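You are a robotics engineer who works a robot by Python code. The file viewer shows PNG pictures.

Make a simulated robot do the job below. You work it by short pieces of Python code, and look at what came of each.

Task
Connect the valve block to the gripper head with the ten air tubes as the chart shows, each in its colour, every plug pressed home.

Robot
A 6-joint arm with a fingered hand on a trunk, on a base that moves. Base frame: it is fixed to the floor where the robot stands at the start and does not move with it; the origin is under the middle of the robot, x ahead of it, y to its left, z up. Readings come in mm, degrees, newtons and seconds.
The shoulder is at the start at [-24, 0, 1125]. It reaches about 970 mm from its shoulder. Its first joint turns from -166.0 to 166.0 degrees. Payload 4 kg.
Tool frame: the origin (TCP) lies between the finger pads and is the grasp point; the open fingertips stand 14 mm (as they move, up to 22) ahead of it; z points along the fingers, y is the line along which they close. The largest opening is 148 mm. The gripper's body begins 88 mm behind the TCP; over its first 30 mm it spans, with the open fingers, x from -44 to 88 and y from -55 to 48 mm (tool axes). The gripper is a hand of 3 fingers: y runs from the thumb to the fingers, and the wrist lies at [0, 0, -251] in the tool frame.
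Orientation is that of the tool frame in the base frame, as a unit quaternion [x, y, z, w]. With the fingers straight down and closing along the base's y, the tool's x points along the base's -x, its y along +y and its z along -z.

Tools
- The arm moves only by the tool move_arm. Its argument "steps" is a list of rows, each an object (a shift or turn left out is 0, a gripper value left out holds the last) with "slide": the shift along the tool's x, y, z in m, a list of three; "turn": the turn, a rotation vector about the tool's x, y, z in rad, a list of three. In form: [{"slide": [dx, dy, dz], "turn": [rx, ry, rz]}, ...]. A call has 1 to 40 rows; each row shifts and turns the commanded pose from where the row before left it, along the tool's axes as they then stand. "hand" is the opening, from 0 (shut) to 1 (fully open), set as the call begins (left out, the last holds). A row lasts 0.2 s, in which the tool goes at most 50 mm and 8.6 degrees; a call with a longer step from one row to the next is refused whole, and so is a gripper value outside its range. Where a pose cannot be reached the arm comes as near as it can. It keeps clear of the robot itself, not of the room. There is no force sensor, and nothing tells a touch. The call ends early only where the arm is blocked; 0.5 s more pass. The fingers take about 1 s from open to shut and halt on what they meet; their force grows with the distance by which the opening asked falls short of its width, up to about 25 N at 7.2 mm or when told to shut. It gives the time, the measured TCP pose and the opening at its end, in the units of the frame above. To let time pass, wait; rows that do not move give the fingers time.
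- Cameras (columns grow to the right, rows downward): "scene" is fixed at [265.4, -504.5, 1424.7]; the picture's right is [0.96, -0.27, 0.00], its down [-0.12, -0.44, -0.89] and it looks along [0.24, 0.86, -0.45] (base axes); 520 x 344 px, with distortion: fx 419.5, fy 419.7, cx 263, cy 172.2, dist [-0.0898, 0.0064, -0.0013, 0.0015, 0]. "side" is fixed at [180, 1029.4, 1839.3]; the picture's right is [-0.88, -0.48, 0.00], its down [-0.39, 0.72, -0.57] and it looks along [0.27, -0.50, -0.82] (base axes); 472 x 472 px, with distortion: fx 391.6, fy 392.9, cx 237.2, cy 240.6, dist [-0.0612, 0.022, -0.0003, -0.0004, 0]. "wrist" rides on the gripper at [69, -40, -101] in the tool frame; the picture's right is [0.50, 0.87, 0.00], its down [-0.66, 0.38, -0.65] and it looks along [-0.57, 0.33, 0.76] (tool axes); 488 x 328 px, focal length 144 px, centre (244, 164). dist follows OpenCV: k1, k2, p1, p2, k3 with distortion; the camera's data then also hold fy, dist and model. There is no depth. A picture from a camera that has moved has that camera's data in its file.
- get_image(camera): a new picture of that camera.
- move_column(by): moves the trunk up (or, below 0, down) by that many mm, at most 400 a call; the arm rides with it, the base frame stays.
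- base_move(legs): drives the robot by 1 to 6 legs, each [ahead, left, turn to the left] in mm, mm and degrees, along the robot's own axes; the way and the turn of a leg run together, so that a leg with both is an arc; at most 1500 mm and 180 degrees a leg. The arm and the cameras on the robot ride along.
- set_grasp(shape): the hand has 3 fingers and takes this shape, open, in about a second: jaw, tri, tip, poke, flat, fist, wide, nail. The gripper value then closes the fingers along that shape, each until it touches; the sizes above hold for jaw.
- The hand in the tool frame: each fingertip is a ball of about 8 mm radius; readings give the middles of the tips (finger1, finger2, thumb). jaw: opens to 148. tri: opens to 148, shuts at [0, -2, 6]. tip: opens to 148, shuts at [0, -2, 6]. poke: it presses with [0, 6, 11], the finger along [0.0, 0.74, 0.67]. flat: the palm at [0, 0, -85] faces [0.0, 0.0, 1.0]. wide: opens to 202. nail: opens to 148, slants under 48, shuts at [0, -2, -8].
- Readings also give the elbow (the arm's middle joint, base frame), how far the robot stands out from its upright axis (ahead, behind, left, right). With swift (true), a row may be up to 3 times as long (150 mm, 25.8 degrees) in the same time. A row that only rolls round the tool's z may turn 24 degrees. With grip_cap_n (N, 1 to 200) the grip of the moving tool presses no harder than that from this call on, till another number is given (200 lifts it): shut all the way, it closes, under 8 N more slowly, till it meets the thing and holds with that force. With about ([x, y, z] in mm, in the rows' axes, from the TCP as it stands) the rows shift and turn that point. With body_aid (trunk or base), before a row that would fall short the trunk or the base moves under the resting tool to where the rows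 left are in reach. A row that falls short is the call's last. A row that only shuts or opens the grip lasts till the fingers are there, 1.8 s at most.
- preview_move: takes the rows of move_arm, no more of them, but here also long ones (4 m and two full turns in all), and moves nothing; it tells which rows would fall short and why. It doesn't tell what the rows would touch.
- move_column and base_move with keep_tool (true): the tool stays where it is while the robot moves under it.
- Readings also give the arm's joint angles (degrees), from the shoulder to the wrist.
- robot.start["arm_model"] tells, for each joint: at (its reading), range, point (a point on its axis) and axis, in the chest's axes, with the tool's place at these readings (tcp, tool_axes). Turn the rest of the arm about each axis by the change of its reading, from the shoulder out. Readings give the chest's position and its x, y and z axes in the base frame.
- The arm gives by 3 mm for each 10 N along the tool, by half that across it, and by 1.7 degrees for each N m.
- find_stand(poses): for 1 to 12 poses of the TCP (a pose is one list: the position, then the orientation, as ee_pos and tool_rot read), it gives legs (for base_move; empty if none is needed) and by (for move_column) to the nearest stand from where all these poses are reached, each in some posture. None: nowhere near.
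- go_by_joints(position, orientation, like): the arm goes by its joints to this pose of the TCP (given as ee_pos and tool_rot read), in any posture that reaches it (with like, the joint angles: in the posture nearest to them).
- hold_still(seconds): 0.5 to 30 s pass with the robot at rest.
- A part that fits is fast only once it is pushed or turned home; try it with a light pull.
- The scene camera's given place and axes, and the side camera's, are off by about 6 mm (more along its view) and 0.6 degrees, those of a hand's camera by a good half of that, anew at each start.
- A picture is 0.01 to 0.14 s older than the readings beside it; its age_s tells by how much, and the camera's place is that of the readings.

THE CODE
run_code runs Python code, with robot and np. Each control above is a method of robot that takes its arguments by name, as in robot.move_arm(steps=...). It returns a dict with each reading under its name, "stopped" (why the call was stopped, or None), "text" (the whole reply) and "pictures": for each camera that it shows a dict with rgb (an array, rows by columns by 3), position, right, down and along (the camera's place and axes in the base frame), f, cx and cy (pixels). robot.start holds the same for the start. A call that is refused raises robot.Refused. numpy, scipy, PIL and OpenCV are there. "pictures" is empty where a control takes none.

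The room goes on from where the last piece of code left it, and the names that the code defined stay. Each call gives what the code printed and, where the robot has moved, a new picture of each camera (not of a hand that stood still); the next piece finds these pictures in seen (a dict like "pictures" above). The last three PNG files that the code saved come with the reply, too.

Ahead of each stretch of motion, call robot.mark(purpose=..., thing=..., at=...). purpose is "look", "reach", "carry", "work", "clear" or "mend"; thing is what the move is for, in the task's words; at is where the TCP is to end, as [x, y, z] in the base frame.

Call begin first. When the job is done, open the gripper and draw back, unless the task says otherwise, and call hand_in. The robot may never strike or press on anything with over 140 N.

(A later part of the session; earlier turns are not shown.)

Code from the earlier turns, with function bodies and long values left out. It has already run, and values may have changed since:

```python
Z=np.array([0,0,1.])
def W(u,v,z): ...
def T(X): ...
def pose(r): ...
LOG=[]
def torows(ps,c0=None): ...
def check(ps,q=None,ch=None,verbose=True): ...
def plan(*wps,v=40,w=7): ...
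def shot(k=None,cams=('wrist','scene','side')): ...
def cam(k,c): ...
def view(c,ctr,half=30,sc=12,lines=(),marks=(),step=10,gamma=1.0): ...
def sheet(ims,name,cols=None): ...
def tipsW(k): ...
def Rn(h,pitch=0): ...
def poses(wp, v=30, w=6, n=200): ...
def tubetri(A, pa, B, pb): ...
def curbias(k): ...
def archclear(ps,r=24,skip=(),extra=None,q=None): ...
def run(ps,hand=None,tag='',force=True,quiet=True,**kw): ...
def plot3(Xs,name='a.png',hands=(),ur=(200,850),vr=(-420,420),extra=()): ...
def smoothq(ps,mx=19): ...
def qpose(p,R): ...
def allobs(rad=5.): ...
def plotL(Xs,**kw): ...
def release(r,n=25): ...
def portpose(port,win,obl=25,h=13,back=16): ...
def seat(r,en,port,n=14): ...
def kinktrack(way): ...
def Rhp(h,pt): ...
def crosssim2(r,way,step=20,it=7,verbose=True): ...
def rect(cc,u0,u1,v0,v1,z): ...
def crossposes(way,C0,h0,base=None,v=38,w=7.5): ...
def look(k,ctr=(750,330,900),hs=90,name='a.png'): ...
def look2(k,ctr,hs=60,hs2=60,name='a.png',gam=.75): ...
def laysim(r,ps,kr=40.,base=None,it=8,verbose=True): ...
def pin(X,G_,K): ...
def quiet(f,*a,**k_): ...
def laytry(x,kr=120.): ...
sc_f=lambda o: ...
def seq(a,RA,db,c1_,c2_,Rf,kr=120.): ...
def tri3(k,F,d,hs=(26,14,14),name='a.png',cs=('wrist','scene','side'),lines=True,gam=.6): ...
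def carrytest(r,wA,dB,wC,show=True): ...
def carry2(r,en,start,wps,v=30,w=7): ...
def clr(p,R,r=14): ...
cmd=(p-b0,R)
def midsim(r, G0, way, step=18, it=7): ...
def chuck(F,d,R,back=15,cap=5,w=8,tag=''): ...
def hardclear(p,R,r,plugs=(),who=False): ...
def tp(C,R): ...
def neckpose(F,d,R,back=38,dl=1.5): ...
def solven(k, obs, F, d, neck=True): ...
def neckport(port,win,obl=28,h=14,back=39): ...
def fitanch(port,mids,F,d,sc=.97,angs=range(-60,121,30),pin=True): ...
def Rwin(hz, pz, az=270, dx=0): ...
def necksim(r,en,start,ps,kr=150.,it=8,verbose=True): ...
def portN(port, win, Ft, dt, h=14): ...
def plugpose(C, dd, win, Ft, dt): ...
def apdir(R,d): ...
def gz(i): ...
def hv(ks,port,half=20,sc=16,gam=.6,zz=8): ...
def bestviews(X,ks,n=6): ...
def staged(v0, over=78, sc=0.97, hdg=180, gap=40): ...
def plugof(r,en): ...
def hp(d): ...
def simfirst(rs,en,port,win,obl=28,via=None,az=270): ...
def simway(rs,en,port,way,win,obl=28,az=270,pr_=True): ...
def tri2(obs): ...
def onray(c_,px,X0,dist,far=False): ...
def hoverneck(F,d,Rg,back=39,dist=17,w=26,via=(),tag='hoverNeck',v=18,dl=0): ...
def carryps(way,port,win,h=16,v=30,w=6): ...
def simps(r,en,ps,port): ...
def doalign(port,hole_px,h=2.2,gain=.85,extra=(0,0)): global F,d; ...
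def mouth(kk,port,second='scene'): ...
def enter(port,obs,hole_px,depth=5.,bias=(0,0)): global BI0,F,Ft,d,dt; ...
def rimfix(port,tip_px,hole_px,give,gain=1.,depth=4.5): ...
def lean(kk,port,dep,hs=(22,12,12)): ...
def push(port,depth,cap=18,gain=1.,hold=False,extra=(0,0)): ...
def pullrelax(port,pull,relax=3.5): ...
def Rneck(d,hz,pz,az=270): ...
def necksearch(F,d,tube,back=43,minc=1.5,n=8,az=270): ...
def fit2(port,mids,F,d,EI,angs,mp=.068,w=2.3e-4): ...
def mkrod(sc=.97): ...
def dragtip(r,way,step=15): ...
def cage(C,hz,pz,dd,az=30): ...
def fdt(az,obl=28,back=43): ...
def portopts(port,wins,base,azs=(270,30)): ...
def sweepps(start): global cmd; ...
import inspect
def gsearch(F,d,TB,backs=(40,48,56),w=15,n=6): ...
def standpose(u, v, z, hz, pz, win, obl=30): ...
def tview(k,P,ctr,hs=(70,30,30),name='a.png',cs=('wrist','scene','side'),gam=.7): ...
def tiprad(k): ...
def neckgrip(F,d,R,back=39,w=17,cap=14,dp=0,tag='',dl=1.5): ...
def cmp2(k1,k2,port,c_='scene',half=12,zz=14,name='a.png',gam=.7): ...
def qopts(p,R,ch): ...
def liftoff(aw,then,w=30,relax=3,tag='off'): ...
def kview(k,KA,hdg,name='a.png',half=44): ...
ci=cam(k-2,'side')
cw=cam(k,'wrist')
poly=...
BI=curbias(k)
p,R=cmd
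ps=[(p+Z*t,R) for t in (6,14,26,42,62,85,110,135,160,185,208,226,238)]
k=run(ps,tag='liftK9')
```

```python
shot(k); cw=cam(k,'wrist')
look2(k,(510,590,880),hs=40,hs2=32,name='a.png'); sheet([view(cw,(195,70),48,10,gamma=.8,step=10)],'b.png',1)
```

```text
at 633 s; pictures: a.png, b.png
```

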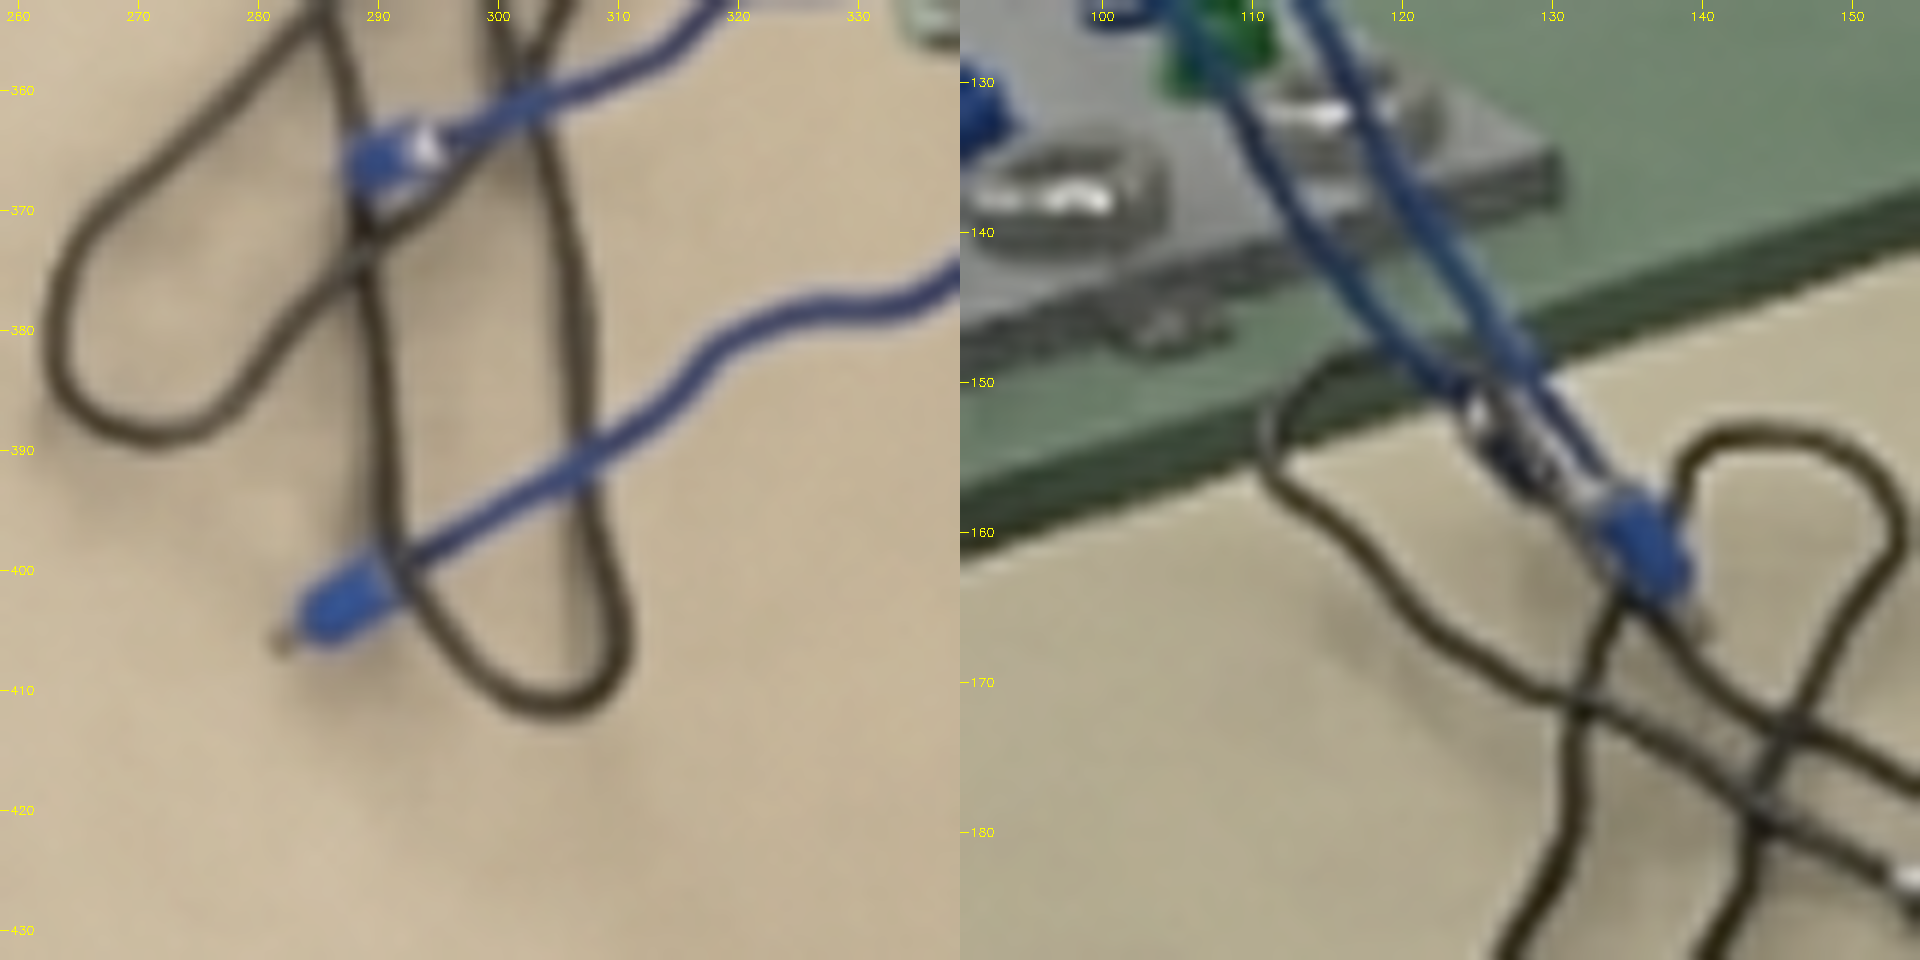

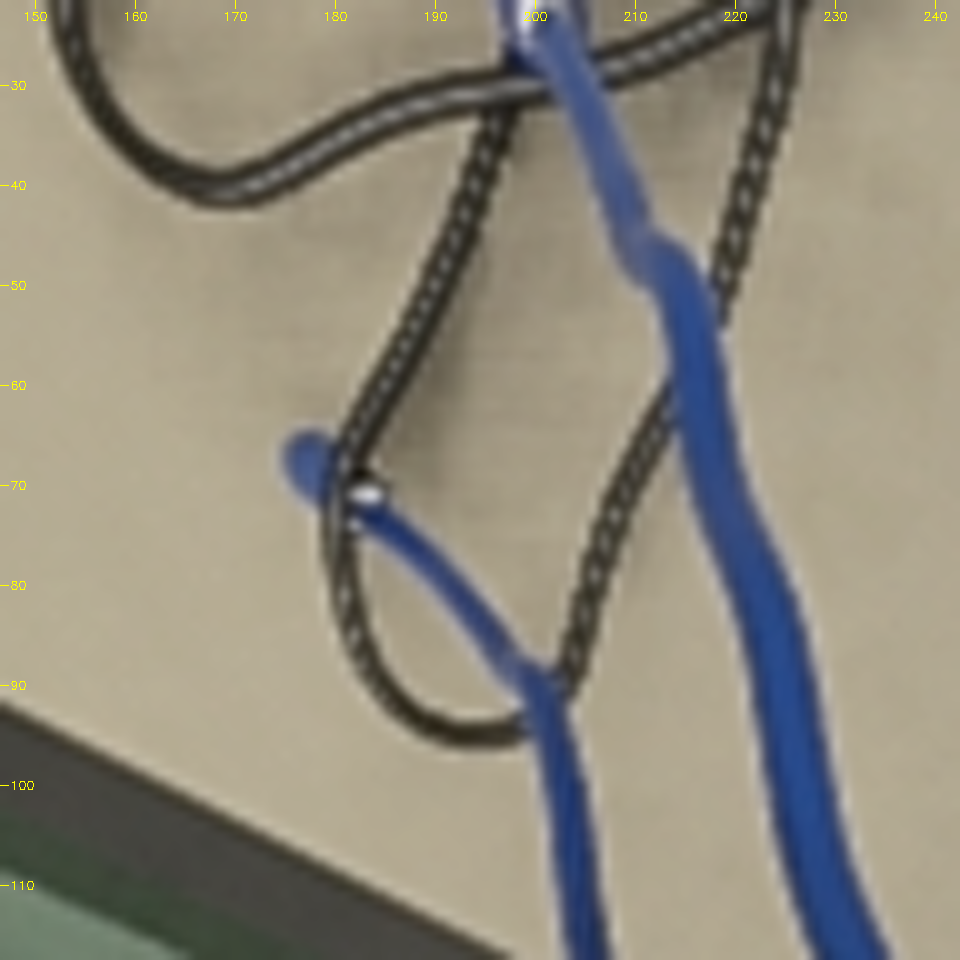

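```python
ps=smoothq(poses([(W(385,572,1135)-BI,Rn(268)),(W(372,540,1195)-BI,Rn(258))],v=16,w=5)); check(ps)
k=run(ps,tag='hangK9'); shot(k); print(tiprad(k))
look2(k,(460,540,940),hs=80,hs2=70,name='a.png')
```

```text
rows 10 ik True margin 34 maxdq 2 min|j5| 72 clear 272 table:fing q [ -66.   16.   80.   -7.   81. -101.]
t=634.4 stop: None TCP(uvz) [ 373.78  563.69 1163.4 ] err(uvz) [  9.26  24.43 -35.05] rot [0.   0.   6.53] w 2.0 [[9.2, 4.9, -6.7], [-9.5, 6.3, -7.0], [-0.4, -10.2, -7.3]] q [ -66.   20.   80.   -7.   77. -107.]
time: 634.4
ee_pos: [50.1, 674.5, 1163.4]
tool_rot: [0.838, -0.546, 0.0, 0.0]
grip_width: 2.0
shape: nail
fingertips: [[9.2, 4.9, -6.7], [-9.5, 6.3, -7.0], [-0.4, -10.2, -7.3]]
joint angles: [-66.0, 20.0, 0.0, 79.7, -7.1, 77.4, -107.2]
elbow: [87.7, 331.5, 1453.2]
out of reach, approached as far as the arm can: row 7 (row 7: the arm would meet the robot's body; short by 12.0 mm and 2.0 degrees)
joints allow a turn about the tool's z of: [280.0, -60.0]
trunk travel left (down, up): [-275.0, 42.0]
robot x, y, heading: [84.0, 160.1, 29.5]
stands out: [289.0, 278.0, 529.0, 260.0]
chest position: [35.5, 129.4, 1129.5]
chest axes: [[0.865, 0.4841, -0.1323], [-0.4884, 0.8726, -0.0002], [0.1154, 0.0648, 0.9912]]
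Traceback (most recent call last):
  File "code471", line 2, in <module>
    k=run(ps,tag='hangK9'); shot(k); print(tiprad(k))
  File "code184", line 3, in run
    k=_run0(ps,hand=hand,tag=tag,force=force,quiet=quiet,**kw); shot(k); return k
  File "code113", line 12, in run
    report(r); print(r['text']); cmd=(pose(r)[0]-BI,pose(r)[1]); raise RuntimeError('stopped')
                                                                 ^^^^^^^^^^^^^^^^^^^^^^^^^^^^^
RuntimeError: stopped
at 634 s; pictures: scene, wrist, side
```

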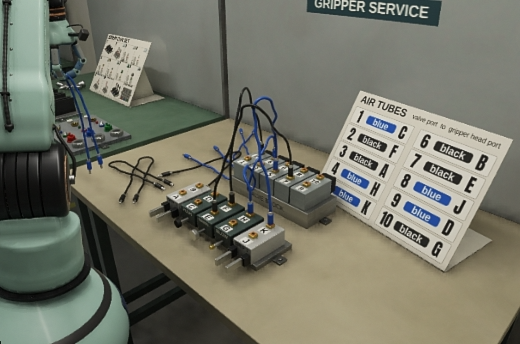

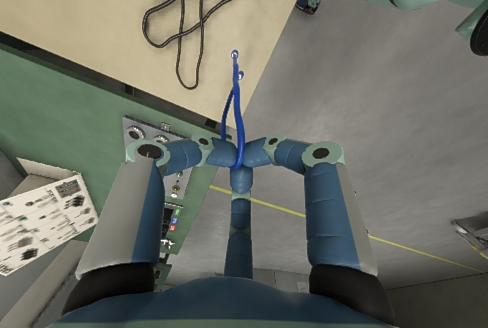

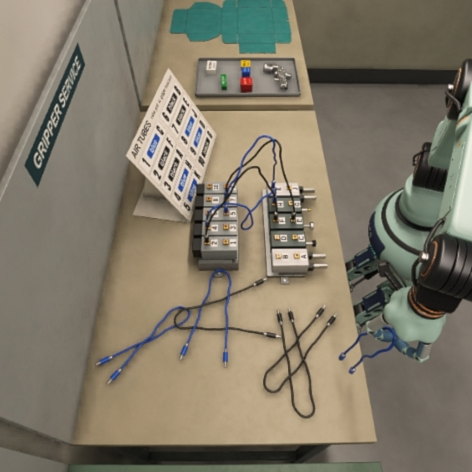

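```python
k=len(LOG)-1; shot(k); LOG[k]['cmd']=(cmd[0].copy(),cmd[1].copy())
def prev(ps):
    ok=True
    rows=torows(ps)
    if len(rows)<=40:
        t=robot.preview_move(steps=rows)['text']
    else:
        idx=np.unique(np.linspace(0,len(ps)-1,40).round().astype(int)); t=robot.preview_move(steps=torows([ps[i] for i in idx]))['text']
    print('preview:',t[:400].replace('\n',' | '))
v0=-150
wp=[(W(395,500,1190),Rn(250)),(W(395,300,1205),Rn(205)),(W(378,100,1208),Rn(160)),(W(345,-75,1195),Rn(112)),(W(310,v0,1150),Rn(90))]
ps=smoothq(poses([(a-BI,b) for a,b in wp],v=32,w=8)); check(ps); prev(ps); print(min(archclear(ps,10)))
```

```text
rows 26 ik True margin 24 maxdq 9 min|j5| 68 clear 290 jaws:fing q [ 60. -14. 123.   7.  68. -63.]
preview: would fall short: row 1, 2, 3, 4, 5, 6, 7, 8, 9 (row 1: the arm would meet the robot's body; short by 16.0 mm and 3.0 degrees; another posture of the arm reaches the last pose; with body_aid the robot looks for a place from which the rows are in reach) | fingertips at the last pose, as now bent (base frame): [[344.0, 29.0, 1156.0], [354.0, 15.0, 1156.0], [335.0, 14.0, 1156.0]]
150
at 636 s; pictures: scene, wrist, side
```

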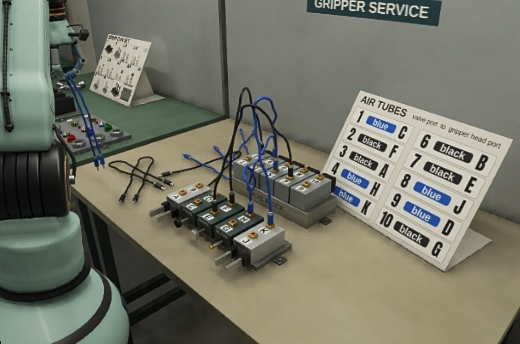

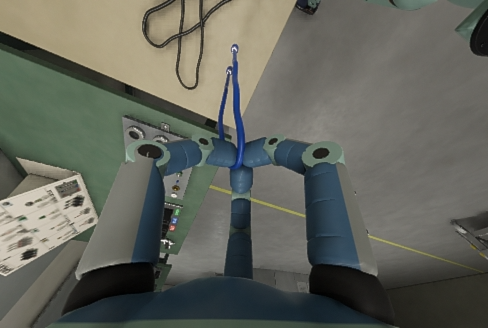

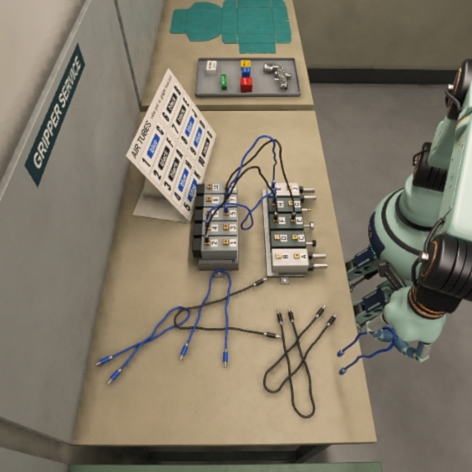

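```python
for W_ in ([(440,545,1180,255),(470,420,1205,230),(435,250,1215,195),(385,95,1210,158)],[(460,550,1175,255),(510,430,1205,230),(460,260,1220,195),(385,95,1210,158)]):
    wp=[(W(*x[:3]),Rn(x[3])) for x in W_]+[(W(345,-75,1195),Rn(112)),(W(310,v0,1150),Rn(90))]
    ps=smoothq(poses([(a-BI,b) for a,b in wp],v=32,w=8)); check(ps); prev(ps); print(min(archclear(ps,10)))
```

```text
rows 28 ik True margin 24 maxdq 9 min|j5| 68 clear 290 jaws:fing q [ 60. -14. 123.   7.  68. -63.]
preview: every row is in reach | fingertips at the last pose, as now bent (base frame): [[344.0, 30.0, 1156.0], [355.0, 15.0, 1156.0], [335.0, 14.0, 1156.0]]
147
rows 29 ik True margin 24 maxdq 9 min|j5| 68 clear 290 jaws:fing q [ 60. -14. 123.   7.  68. -63.]
preview: every row is in reach | fingertips at the last pose, as now bent (base frame): [[344.0, 30.0, 1156.0], [355.0, 15.0, 1156.0], [335.0, 14.0, 1156.0]]
148
at 636 s; pictures: scene, wrist, side
```

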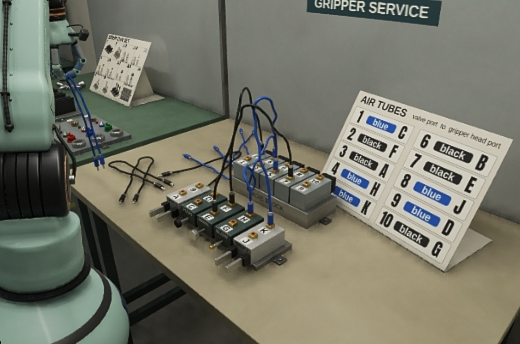

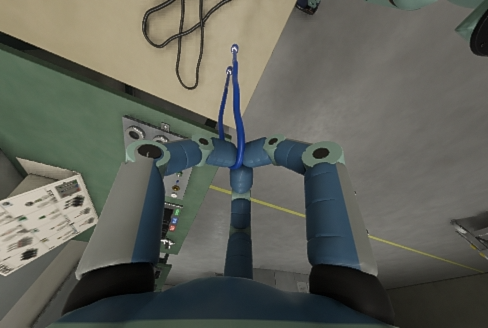

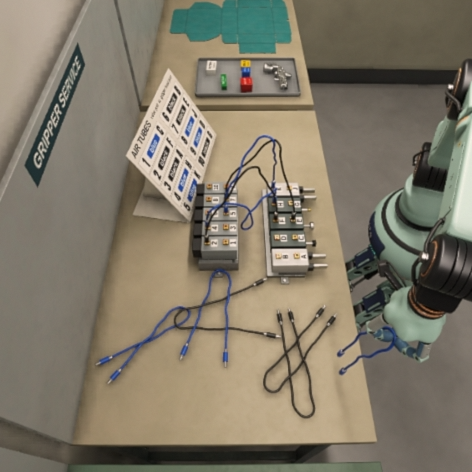

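```python
v0=-160
wp=[(W(*x[:3]),Rn(x[3])) for x in [(440,545,1180,255),(470,420,1205,230),(435,250,1215,195),(385,95,1210,158),(345,-80,1195,112),(312,v0,1143,90)]]
ps=smoothq(poses([(a-BI,b) for a,b in wp],v=30,w=8)); check(ps); prev(ps)
robot.mark(purpose='carry',thing='blue tube for 9-D to the front edge',at=list(map(float,W(528,v0,853))))
k=run(ps,tag='carryK9'); shot(k); print(tiprad(k))
look2(k,(310,v0,980),hs=80,hs2=110,name='a.png')
```

```text
rows 30 ik True margin 25 maxdq 8 min|j5| 67 clear 285 jaws:fing q [ 61. -13. 122.   7.  67. -63.]
preview: every row is in reach | fingertips at the last pose, as now bent (base frame): [[350.0, 22.0, 1149.0], [361.0, 7.0, 1149.0], [342.0, 7.0, 1149.0]]
t=642.5 stop: None TCP(uvz) [ 312.46 -162.27 1142.6 ] err(uvz) [ 7.94 -1.54 -3.85] rot [-0.1  -0.06  0.03] w 2.0 [[9.2, 4.9, -6.7], [-9.5, 6.3, -7.0], [-0.4, -10.2, -7.3]] q [ 60. -12. 122.   7.  66. -62.]
(np.float64(10.68174103923166), [np.float64(18.8), np.float64(18.8), np.float64(17.9)], array([-0.2,  0.3, -7. ]))
at 643 s; pictures: scene, wrist, side, a.png
```

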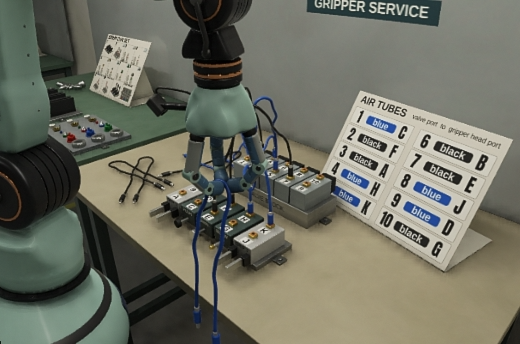

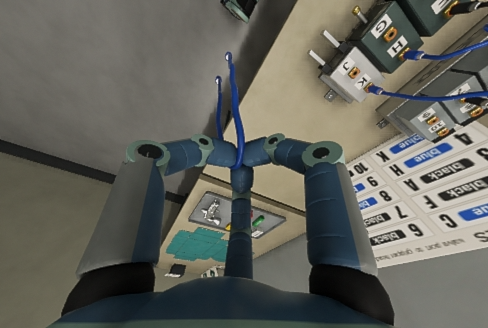

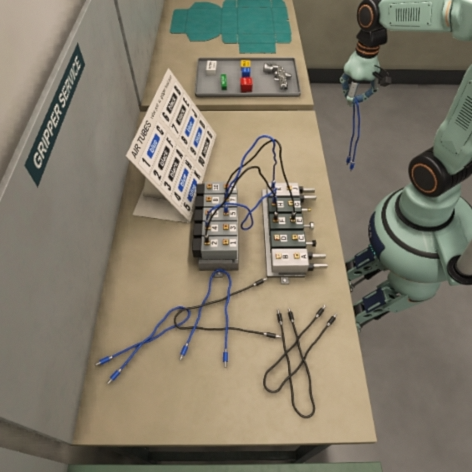

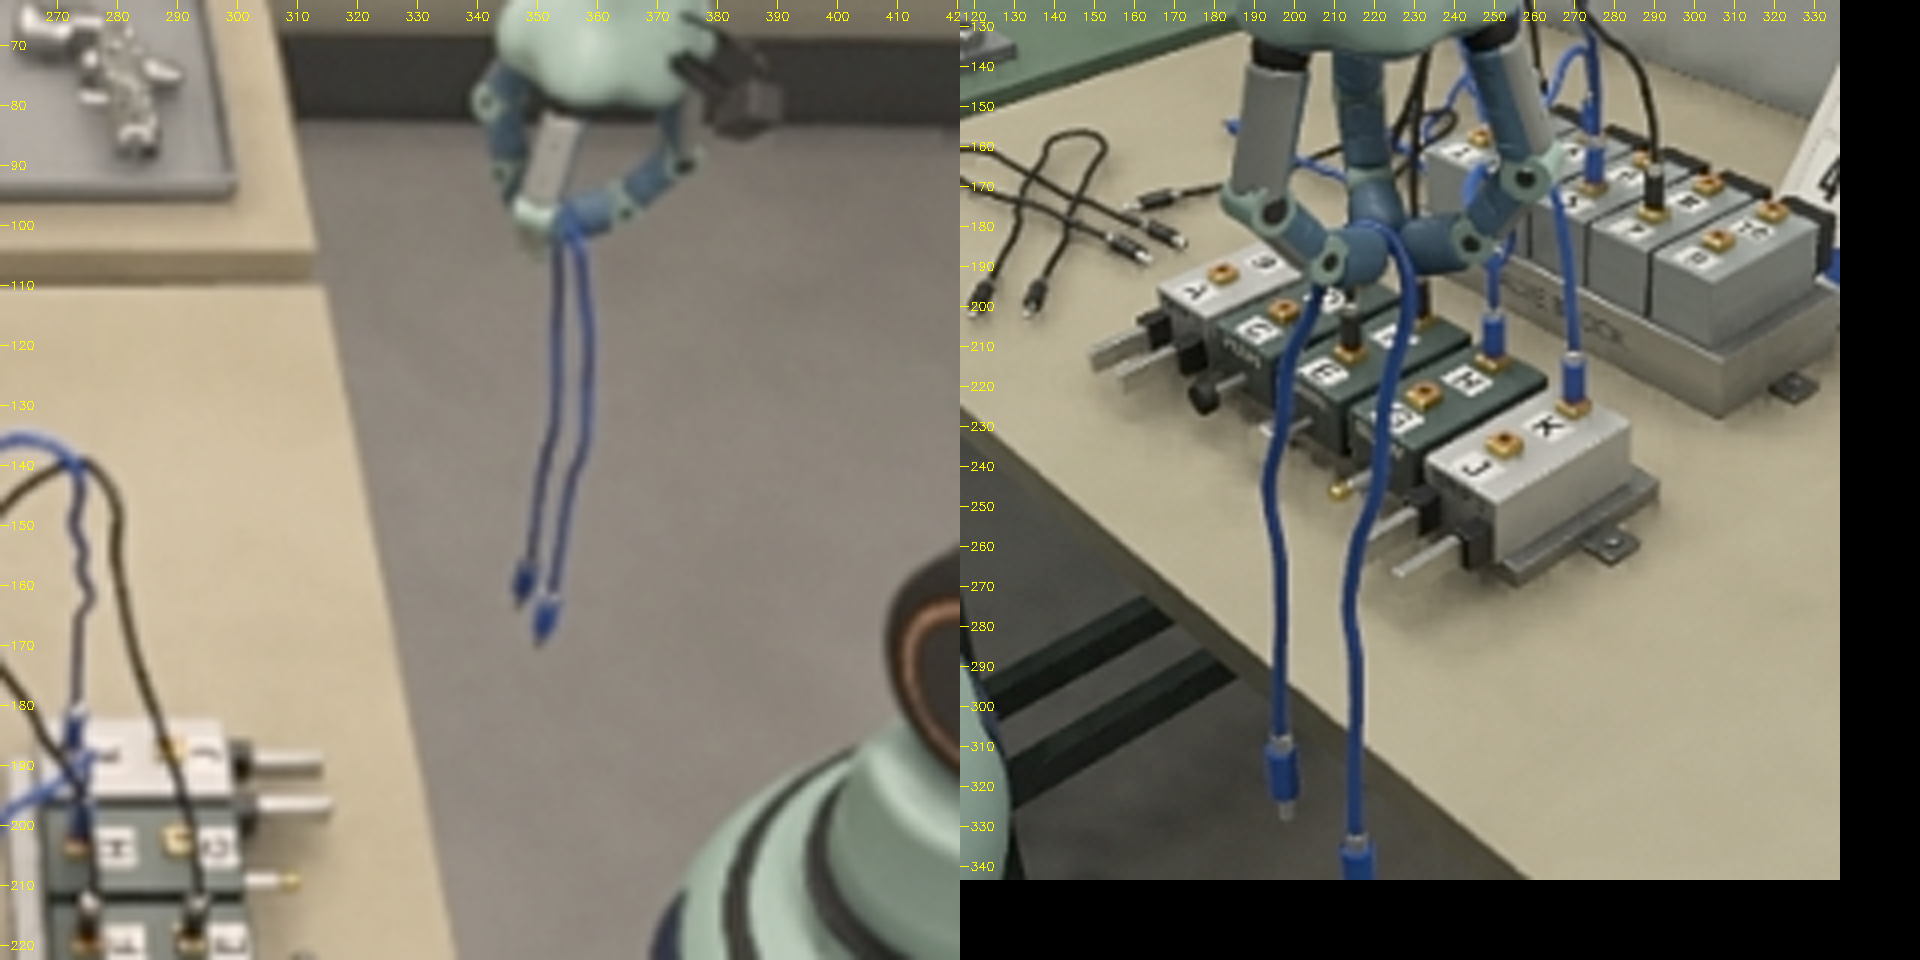

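```python
tri2([(cam(k,'scene'),(197.5,322)),(cam(k,'side'),(350.5,167))])
BI=curbias(k); print(T(BI).round(1))
wp=[(W(u,v0,z),Rn(90)) for u,z in [(315,1072),(350,1030),(430,1003),(490,943),(519,888),(527,852)]]
ps=smoothq(poses([(a-BI,b) for a,b in wp],v=18,w=8)); check(ps); prev(ps)
k=run(ps,tag='layK9'); shot(k); print(tiprad(k),T(tipsW(k)).round(1))
look2(k,(350,v0,850),hs=48,hs2=80,name='a.png')
```

```text
[ 263.1 -135.8  896.8] [[0.7, -0.2], [0.3, 0.1]]
[ 7.3 -2.  -4. ]
rows 24 ik True margin 16 maxdq 3 min|j5| 29 clear 21 table:fing q [ 33.  33. 111.   8.  29. -40.]
preview: every row is in reach | fingertips at the last pose, as now bent (base frame): [[537.0, 130.0, 858.0], [547.0, 115.0, 858.0], [528.0, 114.0, 858.0]]
t=649.6 stop: None TCP(uvz) [ 528.02 -156.99  851.1 ] err(uvz) [ 8.35  0.96 -4.88] rot [-0.31  0.08  0.03] w 1.9 [[9.2, 4.9, -6.7], [-8.7, 6.9, -7.1], [-0.4, -10.2, -7.3]] q [ 32.  34. 110.   8.  29. -39.]
(np.float64(10.57077410348464), [np.float64(18.0), np.float64(19.0), np.float64(17.9)], array([ 0. ,  0.5, -7. ])) [[ 531.9 -148.8  857.7]
 [ 533.9 -166.7  858.1]
 [ 516.8 -158.5  858.3]]
at 650 s; pictures: scene, wrist, side, a.png
```

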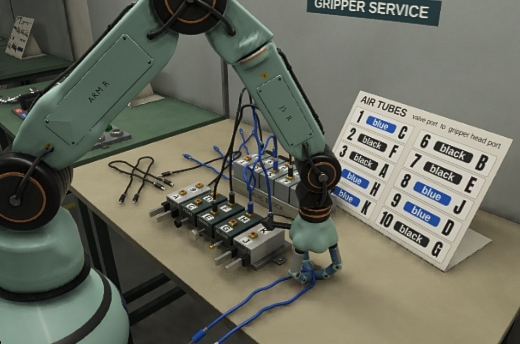

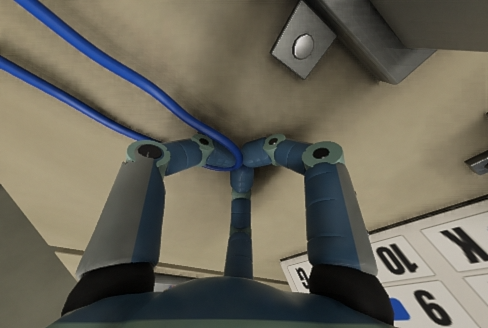

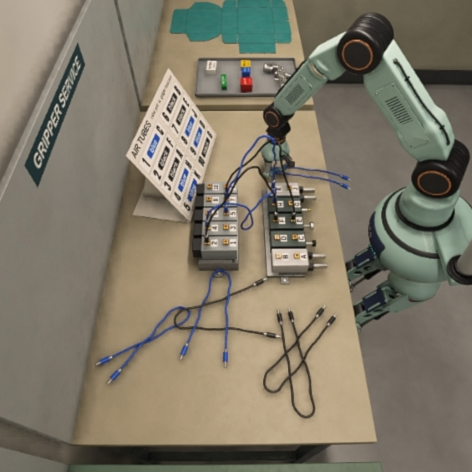

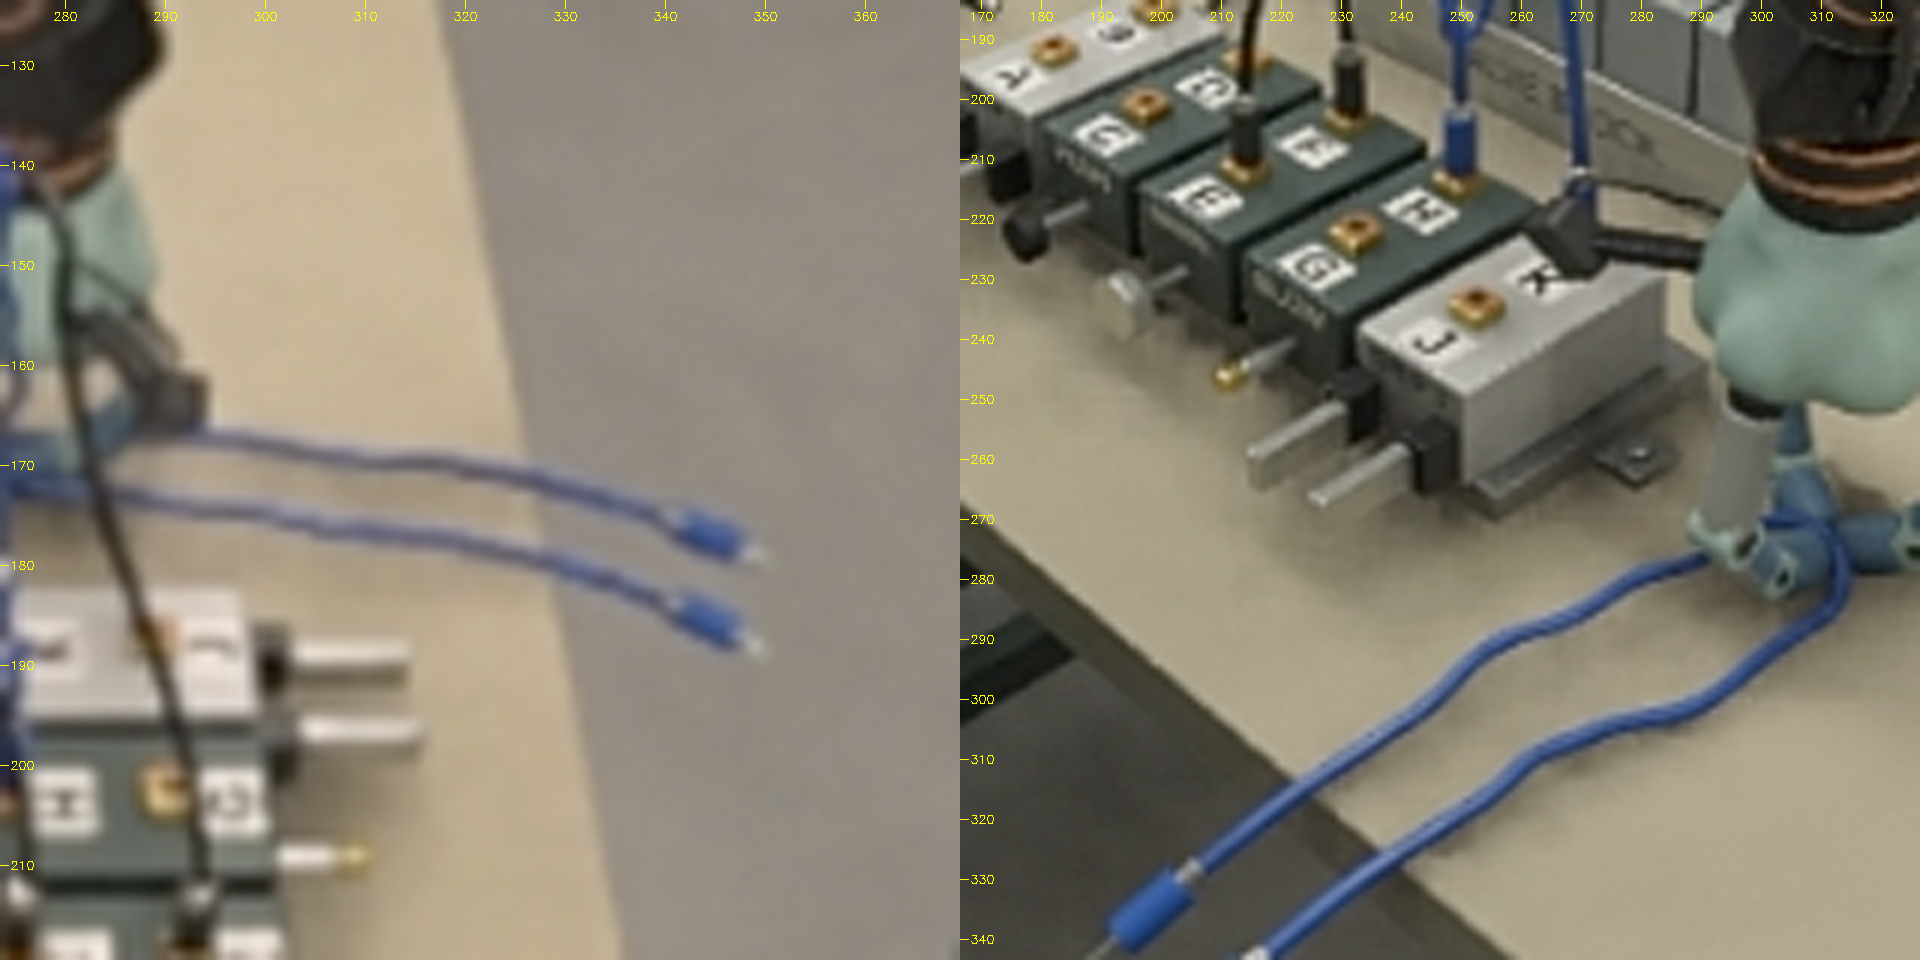

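```python
cs,ci=cam(k,'scene'),cam(k,'side')
Fl=tri2([(cs,(193.7,338.7)),(ci,(346.9,187))]); El=tri2([(cs,(206.5,327.5)),(ci,(340,183.5))]); Er=tri2([(cs,(217,341.8)),(ci,(340,175.2))]); print(hp((Fl-El)/np.linalg.norm(Fl-El)))
for kk in (261,262,263,264,265,266,267):
    try: print(kk,LOG[kk]['tag'],T(pose(LOG[kk]['r'])[0]).round(),hp(pose(LOG[kk]['r'])[1][:,2]))
    except Exception as e: print(e)
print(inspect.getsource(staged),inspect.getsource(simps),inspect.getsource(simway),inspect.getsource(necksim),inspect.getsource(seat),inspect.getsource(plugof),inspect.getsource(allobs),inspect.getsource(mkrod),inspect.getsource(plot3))
```

```text
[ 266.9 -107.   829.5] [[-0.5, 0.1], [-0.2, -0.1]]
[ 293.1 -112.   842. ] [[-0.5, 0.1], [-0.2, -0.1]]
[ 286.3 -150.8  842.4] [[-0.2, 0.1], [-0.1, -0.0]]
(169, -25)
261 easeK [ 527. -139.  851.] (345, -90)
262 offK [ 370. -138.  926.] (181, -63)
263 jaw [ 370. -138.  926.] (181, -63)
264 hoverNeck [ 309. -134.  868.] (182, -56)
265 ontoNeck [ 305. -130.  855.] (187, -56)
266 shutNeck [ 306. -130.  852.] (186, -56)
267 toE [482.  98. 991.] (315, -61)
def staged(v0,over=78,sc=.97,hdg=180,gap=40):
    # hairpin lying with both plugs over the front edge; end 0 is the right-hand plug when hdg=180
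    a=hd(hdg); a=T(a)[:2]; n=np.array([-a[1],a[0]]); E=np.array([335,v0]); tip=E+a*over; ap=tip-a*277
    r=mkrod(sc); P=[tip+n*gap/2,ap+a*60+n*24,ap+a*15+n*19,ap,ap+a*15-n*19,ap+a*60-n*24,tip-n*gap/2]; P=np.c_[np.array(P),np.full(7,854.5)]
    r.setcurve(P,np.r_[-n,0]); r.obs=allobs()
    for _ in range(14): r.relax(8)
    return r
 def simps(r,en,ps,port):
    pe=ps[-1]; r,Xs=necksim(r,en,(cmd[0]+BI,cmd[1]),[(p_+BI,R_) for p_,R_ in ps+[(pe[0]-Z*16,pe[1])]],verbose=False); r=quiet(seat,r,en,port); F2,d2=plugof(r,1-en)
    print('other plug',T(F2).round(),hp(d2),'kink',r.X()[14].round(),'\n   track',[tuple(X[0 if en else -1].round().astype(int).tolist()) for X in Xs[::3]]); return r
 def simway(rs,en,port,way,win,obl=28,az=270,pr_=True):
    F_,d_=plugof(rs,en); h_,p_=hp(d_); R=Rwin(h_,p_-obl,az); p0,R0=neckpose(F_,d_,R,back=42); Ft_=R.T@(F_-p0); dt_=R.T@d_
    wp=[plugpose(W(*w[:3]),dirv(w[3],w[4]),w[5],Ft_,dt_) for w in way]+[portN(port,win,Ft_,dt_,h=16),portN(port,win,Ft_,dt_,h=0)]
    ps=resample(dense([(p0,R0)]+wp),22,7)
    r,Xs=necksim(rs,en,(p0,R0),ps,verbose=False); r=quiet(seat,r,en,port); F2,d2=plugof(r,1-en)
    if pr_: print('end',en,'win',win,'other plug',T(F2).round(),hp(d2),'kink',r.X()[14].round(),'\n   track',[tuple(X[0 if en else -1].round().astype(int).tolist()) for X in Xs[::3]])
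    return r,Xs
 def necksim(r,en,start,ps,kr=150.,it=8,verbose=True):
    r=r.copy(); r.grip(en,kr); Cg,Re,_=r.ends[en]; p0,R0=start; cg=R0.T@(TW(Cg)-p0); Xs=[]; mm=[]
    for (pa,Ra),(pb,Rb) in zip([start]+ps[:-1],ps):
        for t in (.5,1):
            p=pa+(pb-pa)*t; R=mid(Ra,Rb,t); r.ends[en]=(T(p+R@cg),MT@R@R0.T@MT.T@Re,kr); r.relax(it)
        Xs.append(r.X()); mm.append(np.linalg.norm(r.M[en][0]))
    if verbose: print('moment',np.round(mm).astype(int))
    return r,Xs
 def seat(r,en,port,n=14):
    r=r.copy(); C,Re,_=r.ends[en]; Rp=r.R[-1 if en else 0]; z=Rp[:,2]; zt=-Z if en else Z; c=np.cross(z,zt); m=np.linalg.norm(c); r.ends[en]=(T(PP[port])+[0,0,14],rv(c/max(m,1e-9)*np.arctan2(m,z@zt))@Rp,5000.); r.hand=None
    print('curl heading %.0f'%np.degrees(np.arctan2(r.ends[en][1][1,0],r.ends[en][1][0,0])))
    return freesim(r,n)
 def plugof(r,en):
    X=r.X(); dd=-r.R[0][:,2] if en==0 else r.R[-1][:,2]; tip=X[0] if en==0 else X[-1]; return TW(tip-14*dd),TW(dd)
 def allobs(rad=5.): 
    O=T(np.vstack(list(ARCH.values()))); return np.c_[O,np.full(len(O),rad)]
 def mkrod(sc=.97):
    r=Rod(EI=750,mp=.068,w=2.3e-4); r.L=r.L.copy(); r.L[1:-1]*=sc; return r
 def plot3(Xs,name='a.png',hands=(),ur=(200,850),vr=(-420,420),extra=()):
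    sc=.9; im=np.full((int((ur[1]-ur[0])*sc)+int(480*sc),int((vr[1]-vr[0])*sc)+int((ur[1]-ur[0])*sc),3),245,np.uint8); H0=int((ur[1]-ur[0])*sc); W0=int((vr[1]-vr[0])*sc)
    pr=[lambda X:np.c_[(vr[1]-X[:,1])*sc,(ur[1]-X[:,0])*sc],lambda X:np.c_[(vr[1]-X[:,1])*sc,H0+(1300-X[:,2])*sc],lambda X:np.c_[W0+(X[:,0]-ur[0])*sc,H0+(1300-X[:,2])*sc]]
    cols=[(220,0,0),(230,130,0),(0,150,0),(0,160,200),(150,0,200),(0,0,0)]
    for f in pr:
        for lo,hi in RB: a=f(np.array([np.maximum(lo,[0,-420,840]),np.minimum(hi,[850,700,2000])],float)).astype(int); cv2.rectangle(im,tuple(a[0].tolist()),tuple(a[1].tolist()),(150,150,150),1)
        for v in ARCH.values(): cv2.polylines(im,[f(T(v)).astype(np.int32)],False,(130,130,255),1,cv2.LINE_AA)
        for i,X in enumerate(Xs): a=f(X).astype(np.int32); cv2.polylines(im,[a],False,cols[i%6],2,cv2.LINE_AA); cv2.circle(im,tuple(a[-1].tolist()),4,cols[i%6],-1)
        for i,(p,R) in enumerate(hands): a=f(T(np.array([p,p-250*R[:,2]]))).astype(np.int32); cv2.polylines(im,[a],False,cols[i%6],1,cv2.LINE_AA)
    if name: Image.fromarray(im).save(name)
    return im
at 650 s; pictures: none, as the robot has not moved
```

```python
rs=staged(-138,78,hdg=170); print([(T(plugof(rs,e)[0]).round(),hp(plugof(rs,e)[1])) for e in (0,1)])
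res={}
import time; t0=time.time()
for en in (0,1):
    v_=-146 if en==0 else -107
    for nm,way,win in (('cw',[(285,v_,880,170,-35,350),(380,v_-10,1030,150,-70,320),(520,-110,1100,90,-85,265),(650,-40,1050,0,-90,220)],208),
                       ('ccw',[(285,v_,880,170,-35,350),(380,v_-40,1030,190,-70,20),(540,-160,1100,250,-85,80),(660,-70,1050,0,-90,120)],135)):
        print(nm,end=' '); res[en,nm]=simway(rs,en,'9',way,win)
print(time.time()-t0)
plot3([res[x][0].X() for x in res])
```

```text
[(array([ 273., -156.,  812.]), (171, -30)), (array([280., -99., 828.]), (168, -22))]
cw end 0 win 208 other plug [ 538. -158.  858.] (185, -23) kink [ 758. -194. 1001.] 
   track [(268, -95, 823), (269, -101, 819), (275, -105, 808), (283, -105, 800), (286, -104, 798), (297, -105, 830), (471, -157, 854), (509, -163, 854), (518, -163, 853), (521, -163, 853), (522, -162, 853), (523, -161, 853)]
ccw end 0 win 135 other plug [348. -97. 828.] (202, -52) kink [ 475.   15. 1035.] 
   track [(268, -95, 823), (269, -101, 819), (275, -111, 807), (285, -119, 797), (292, -126, 791), (303, -132, 785), (332, -100, 817), (333, -99, 816), (335, -99, 815), (336, -98, 816), (337, -99, 816), (338, -99, 816)]
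cw end 1 win 208 other plug [ 467. -140.  825.] (211, -66) kink [ 537. -140. 1080.] 
   track [(261, -154, 805), (267, -152, 794), (276, -145, 784), (285, -138, 777), (300, -134, 769), (313, -172, 780), (316, -185, 808), (423, -174, 811), (448, -156, 810), (461, -144, 810), (460, -144, 812), (459, -142, 812)]
ccw end 1 win 135 other plug [665. -90. 861.] (206, -34) kink [ 878.  -26. 1010.] 
   track [(261, -154, 804), (267, -153, 794), (273, -150, 786), (276, -151, 782), (279, -155, 779), (315, -166, 829), (497, -159, 854), (566, -146, 854), (607, -128, 854), (637, -110, 853), (645, -104, 853), (649, -100, 853)]
16.88275122642517
at 650 s; pictures: a.png
```

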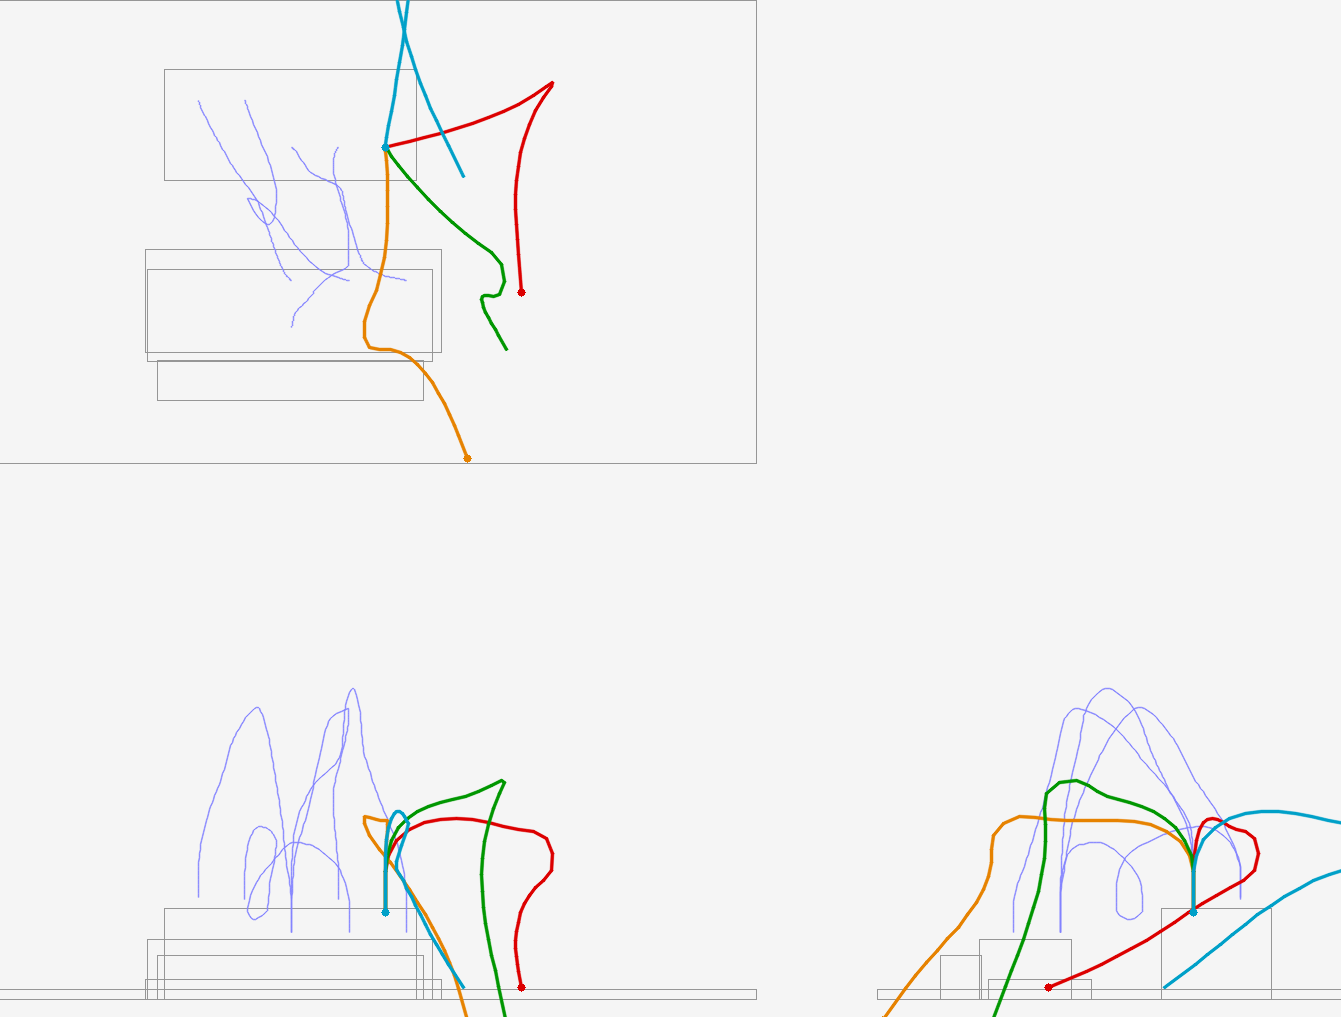

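```python
res={}
v_=-156
for nm,way,win in (('a',[(290,v_,880,172,-40,352),(370,v_-10,1080,180,-80,10),(470,-190,1180,230,-85,60),(600,-130,1150,0,-90,100),(670,-40,1050,0,-90,120)],125),
                   ('b',[(300,v_,880,172,-40,352),(420,v_-30,1030,185,-70,10),(540,-220,1150,230,-85,60),(640,-140,1130,0,-90,100),(678,-40,1040,0,-90,120)],125),
                   ('c',[(300,v_,880,172,-40,352),(420,v_-30,1060,185,-70,10),(560,-220,1190,230,-85,60),(660,-140,1150,0,-90,110),(684,-40,1040,0,-90,135)],140)):
    print(nm,end=' '); res[nm]=simway(rs,0,'9',way,win)
plot3([res[x][0].X() for x in res]); plot3(res['b'][1][::5],'b.png')
```

```text
a end 0 win 125 other plug [512. -76. 865.] (239, -65) kink [ 512.   10. 1119.] 
   track [(268, -95, 823), (269, -103, 819), (278, -113, 803), (287, -119, 794), (296, -123, 787), (332, -101, 831), (450, -86, 856), (469, -85, 874), (493, -72, 867), (507, -75, 855), (508, -76, 854), (509, -77, 853), (509, -78, 853), (509, -80, 852)]
b end 0 win 125 other plug [ 525. -106.  862.] (263, -42) kink [ 504.   70. 1064.] 
   track [(268, -95, 823), (268, -106, 820), (274, -119, 812), (282, -124, 803), (290, -128, 794), (309, -123, 820), (451, -122, 854), (507, -122, 854), (519, -117, 854), (521, -116, 854), (521, -116, 853), (522, -116, 853), (523, -116, 853)]
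c end 0 win 140 other plug [572. -74. 864.] (285, -53) kink [ 509.   61. 1089.] 
   track [(268, -95, 823), (268, -107, 820), (274, -117, 811), (282, -122, 802), (288, -123, 795), (324, -120, 822), (467, -119, 854), (558, -118, 873), (566, -110, 882), (572, -93, 870), (571, -81, 854), (572, -81, 853), (572, -81, 853), (572, -81, 853), (573, -81, 852)]
at 650 s; pictures: a.png, b.png
```

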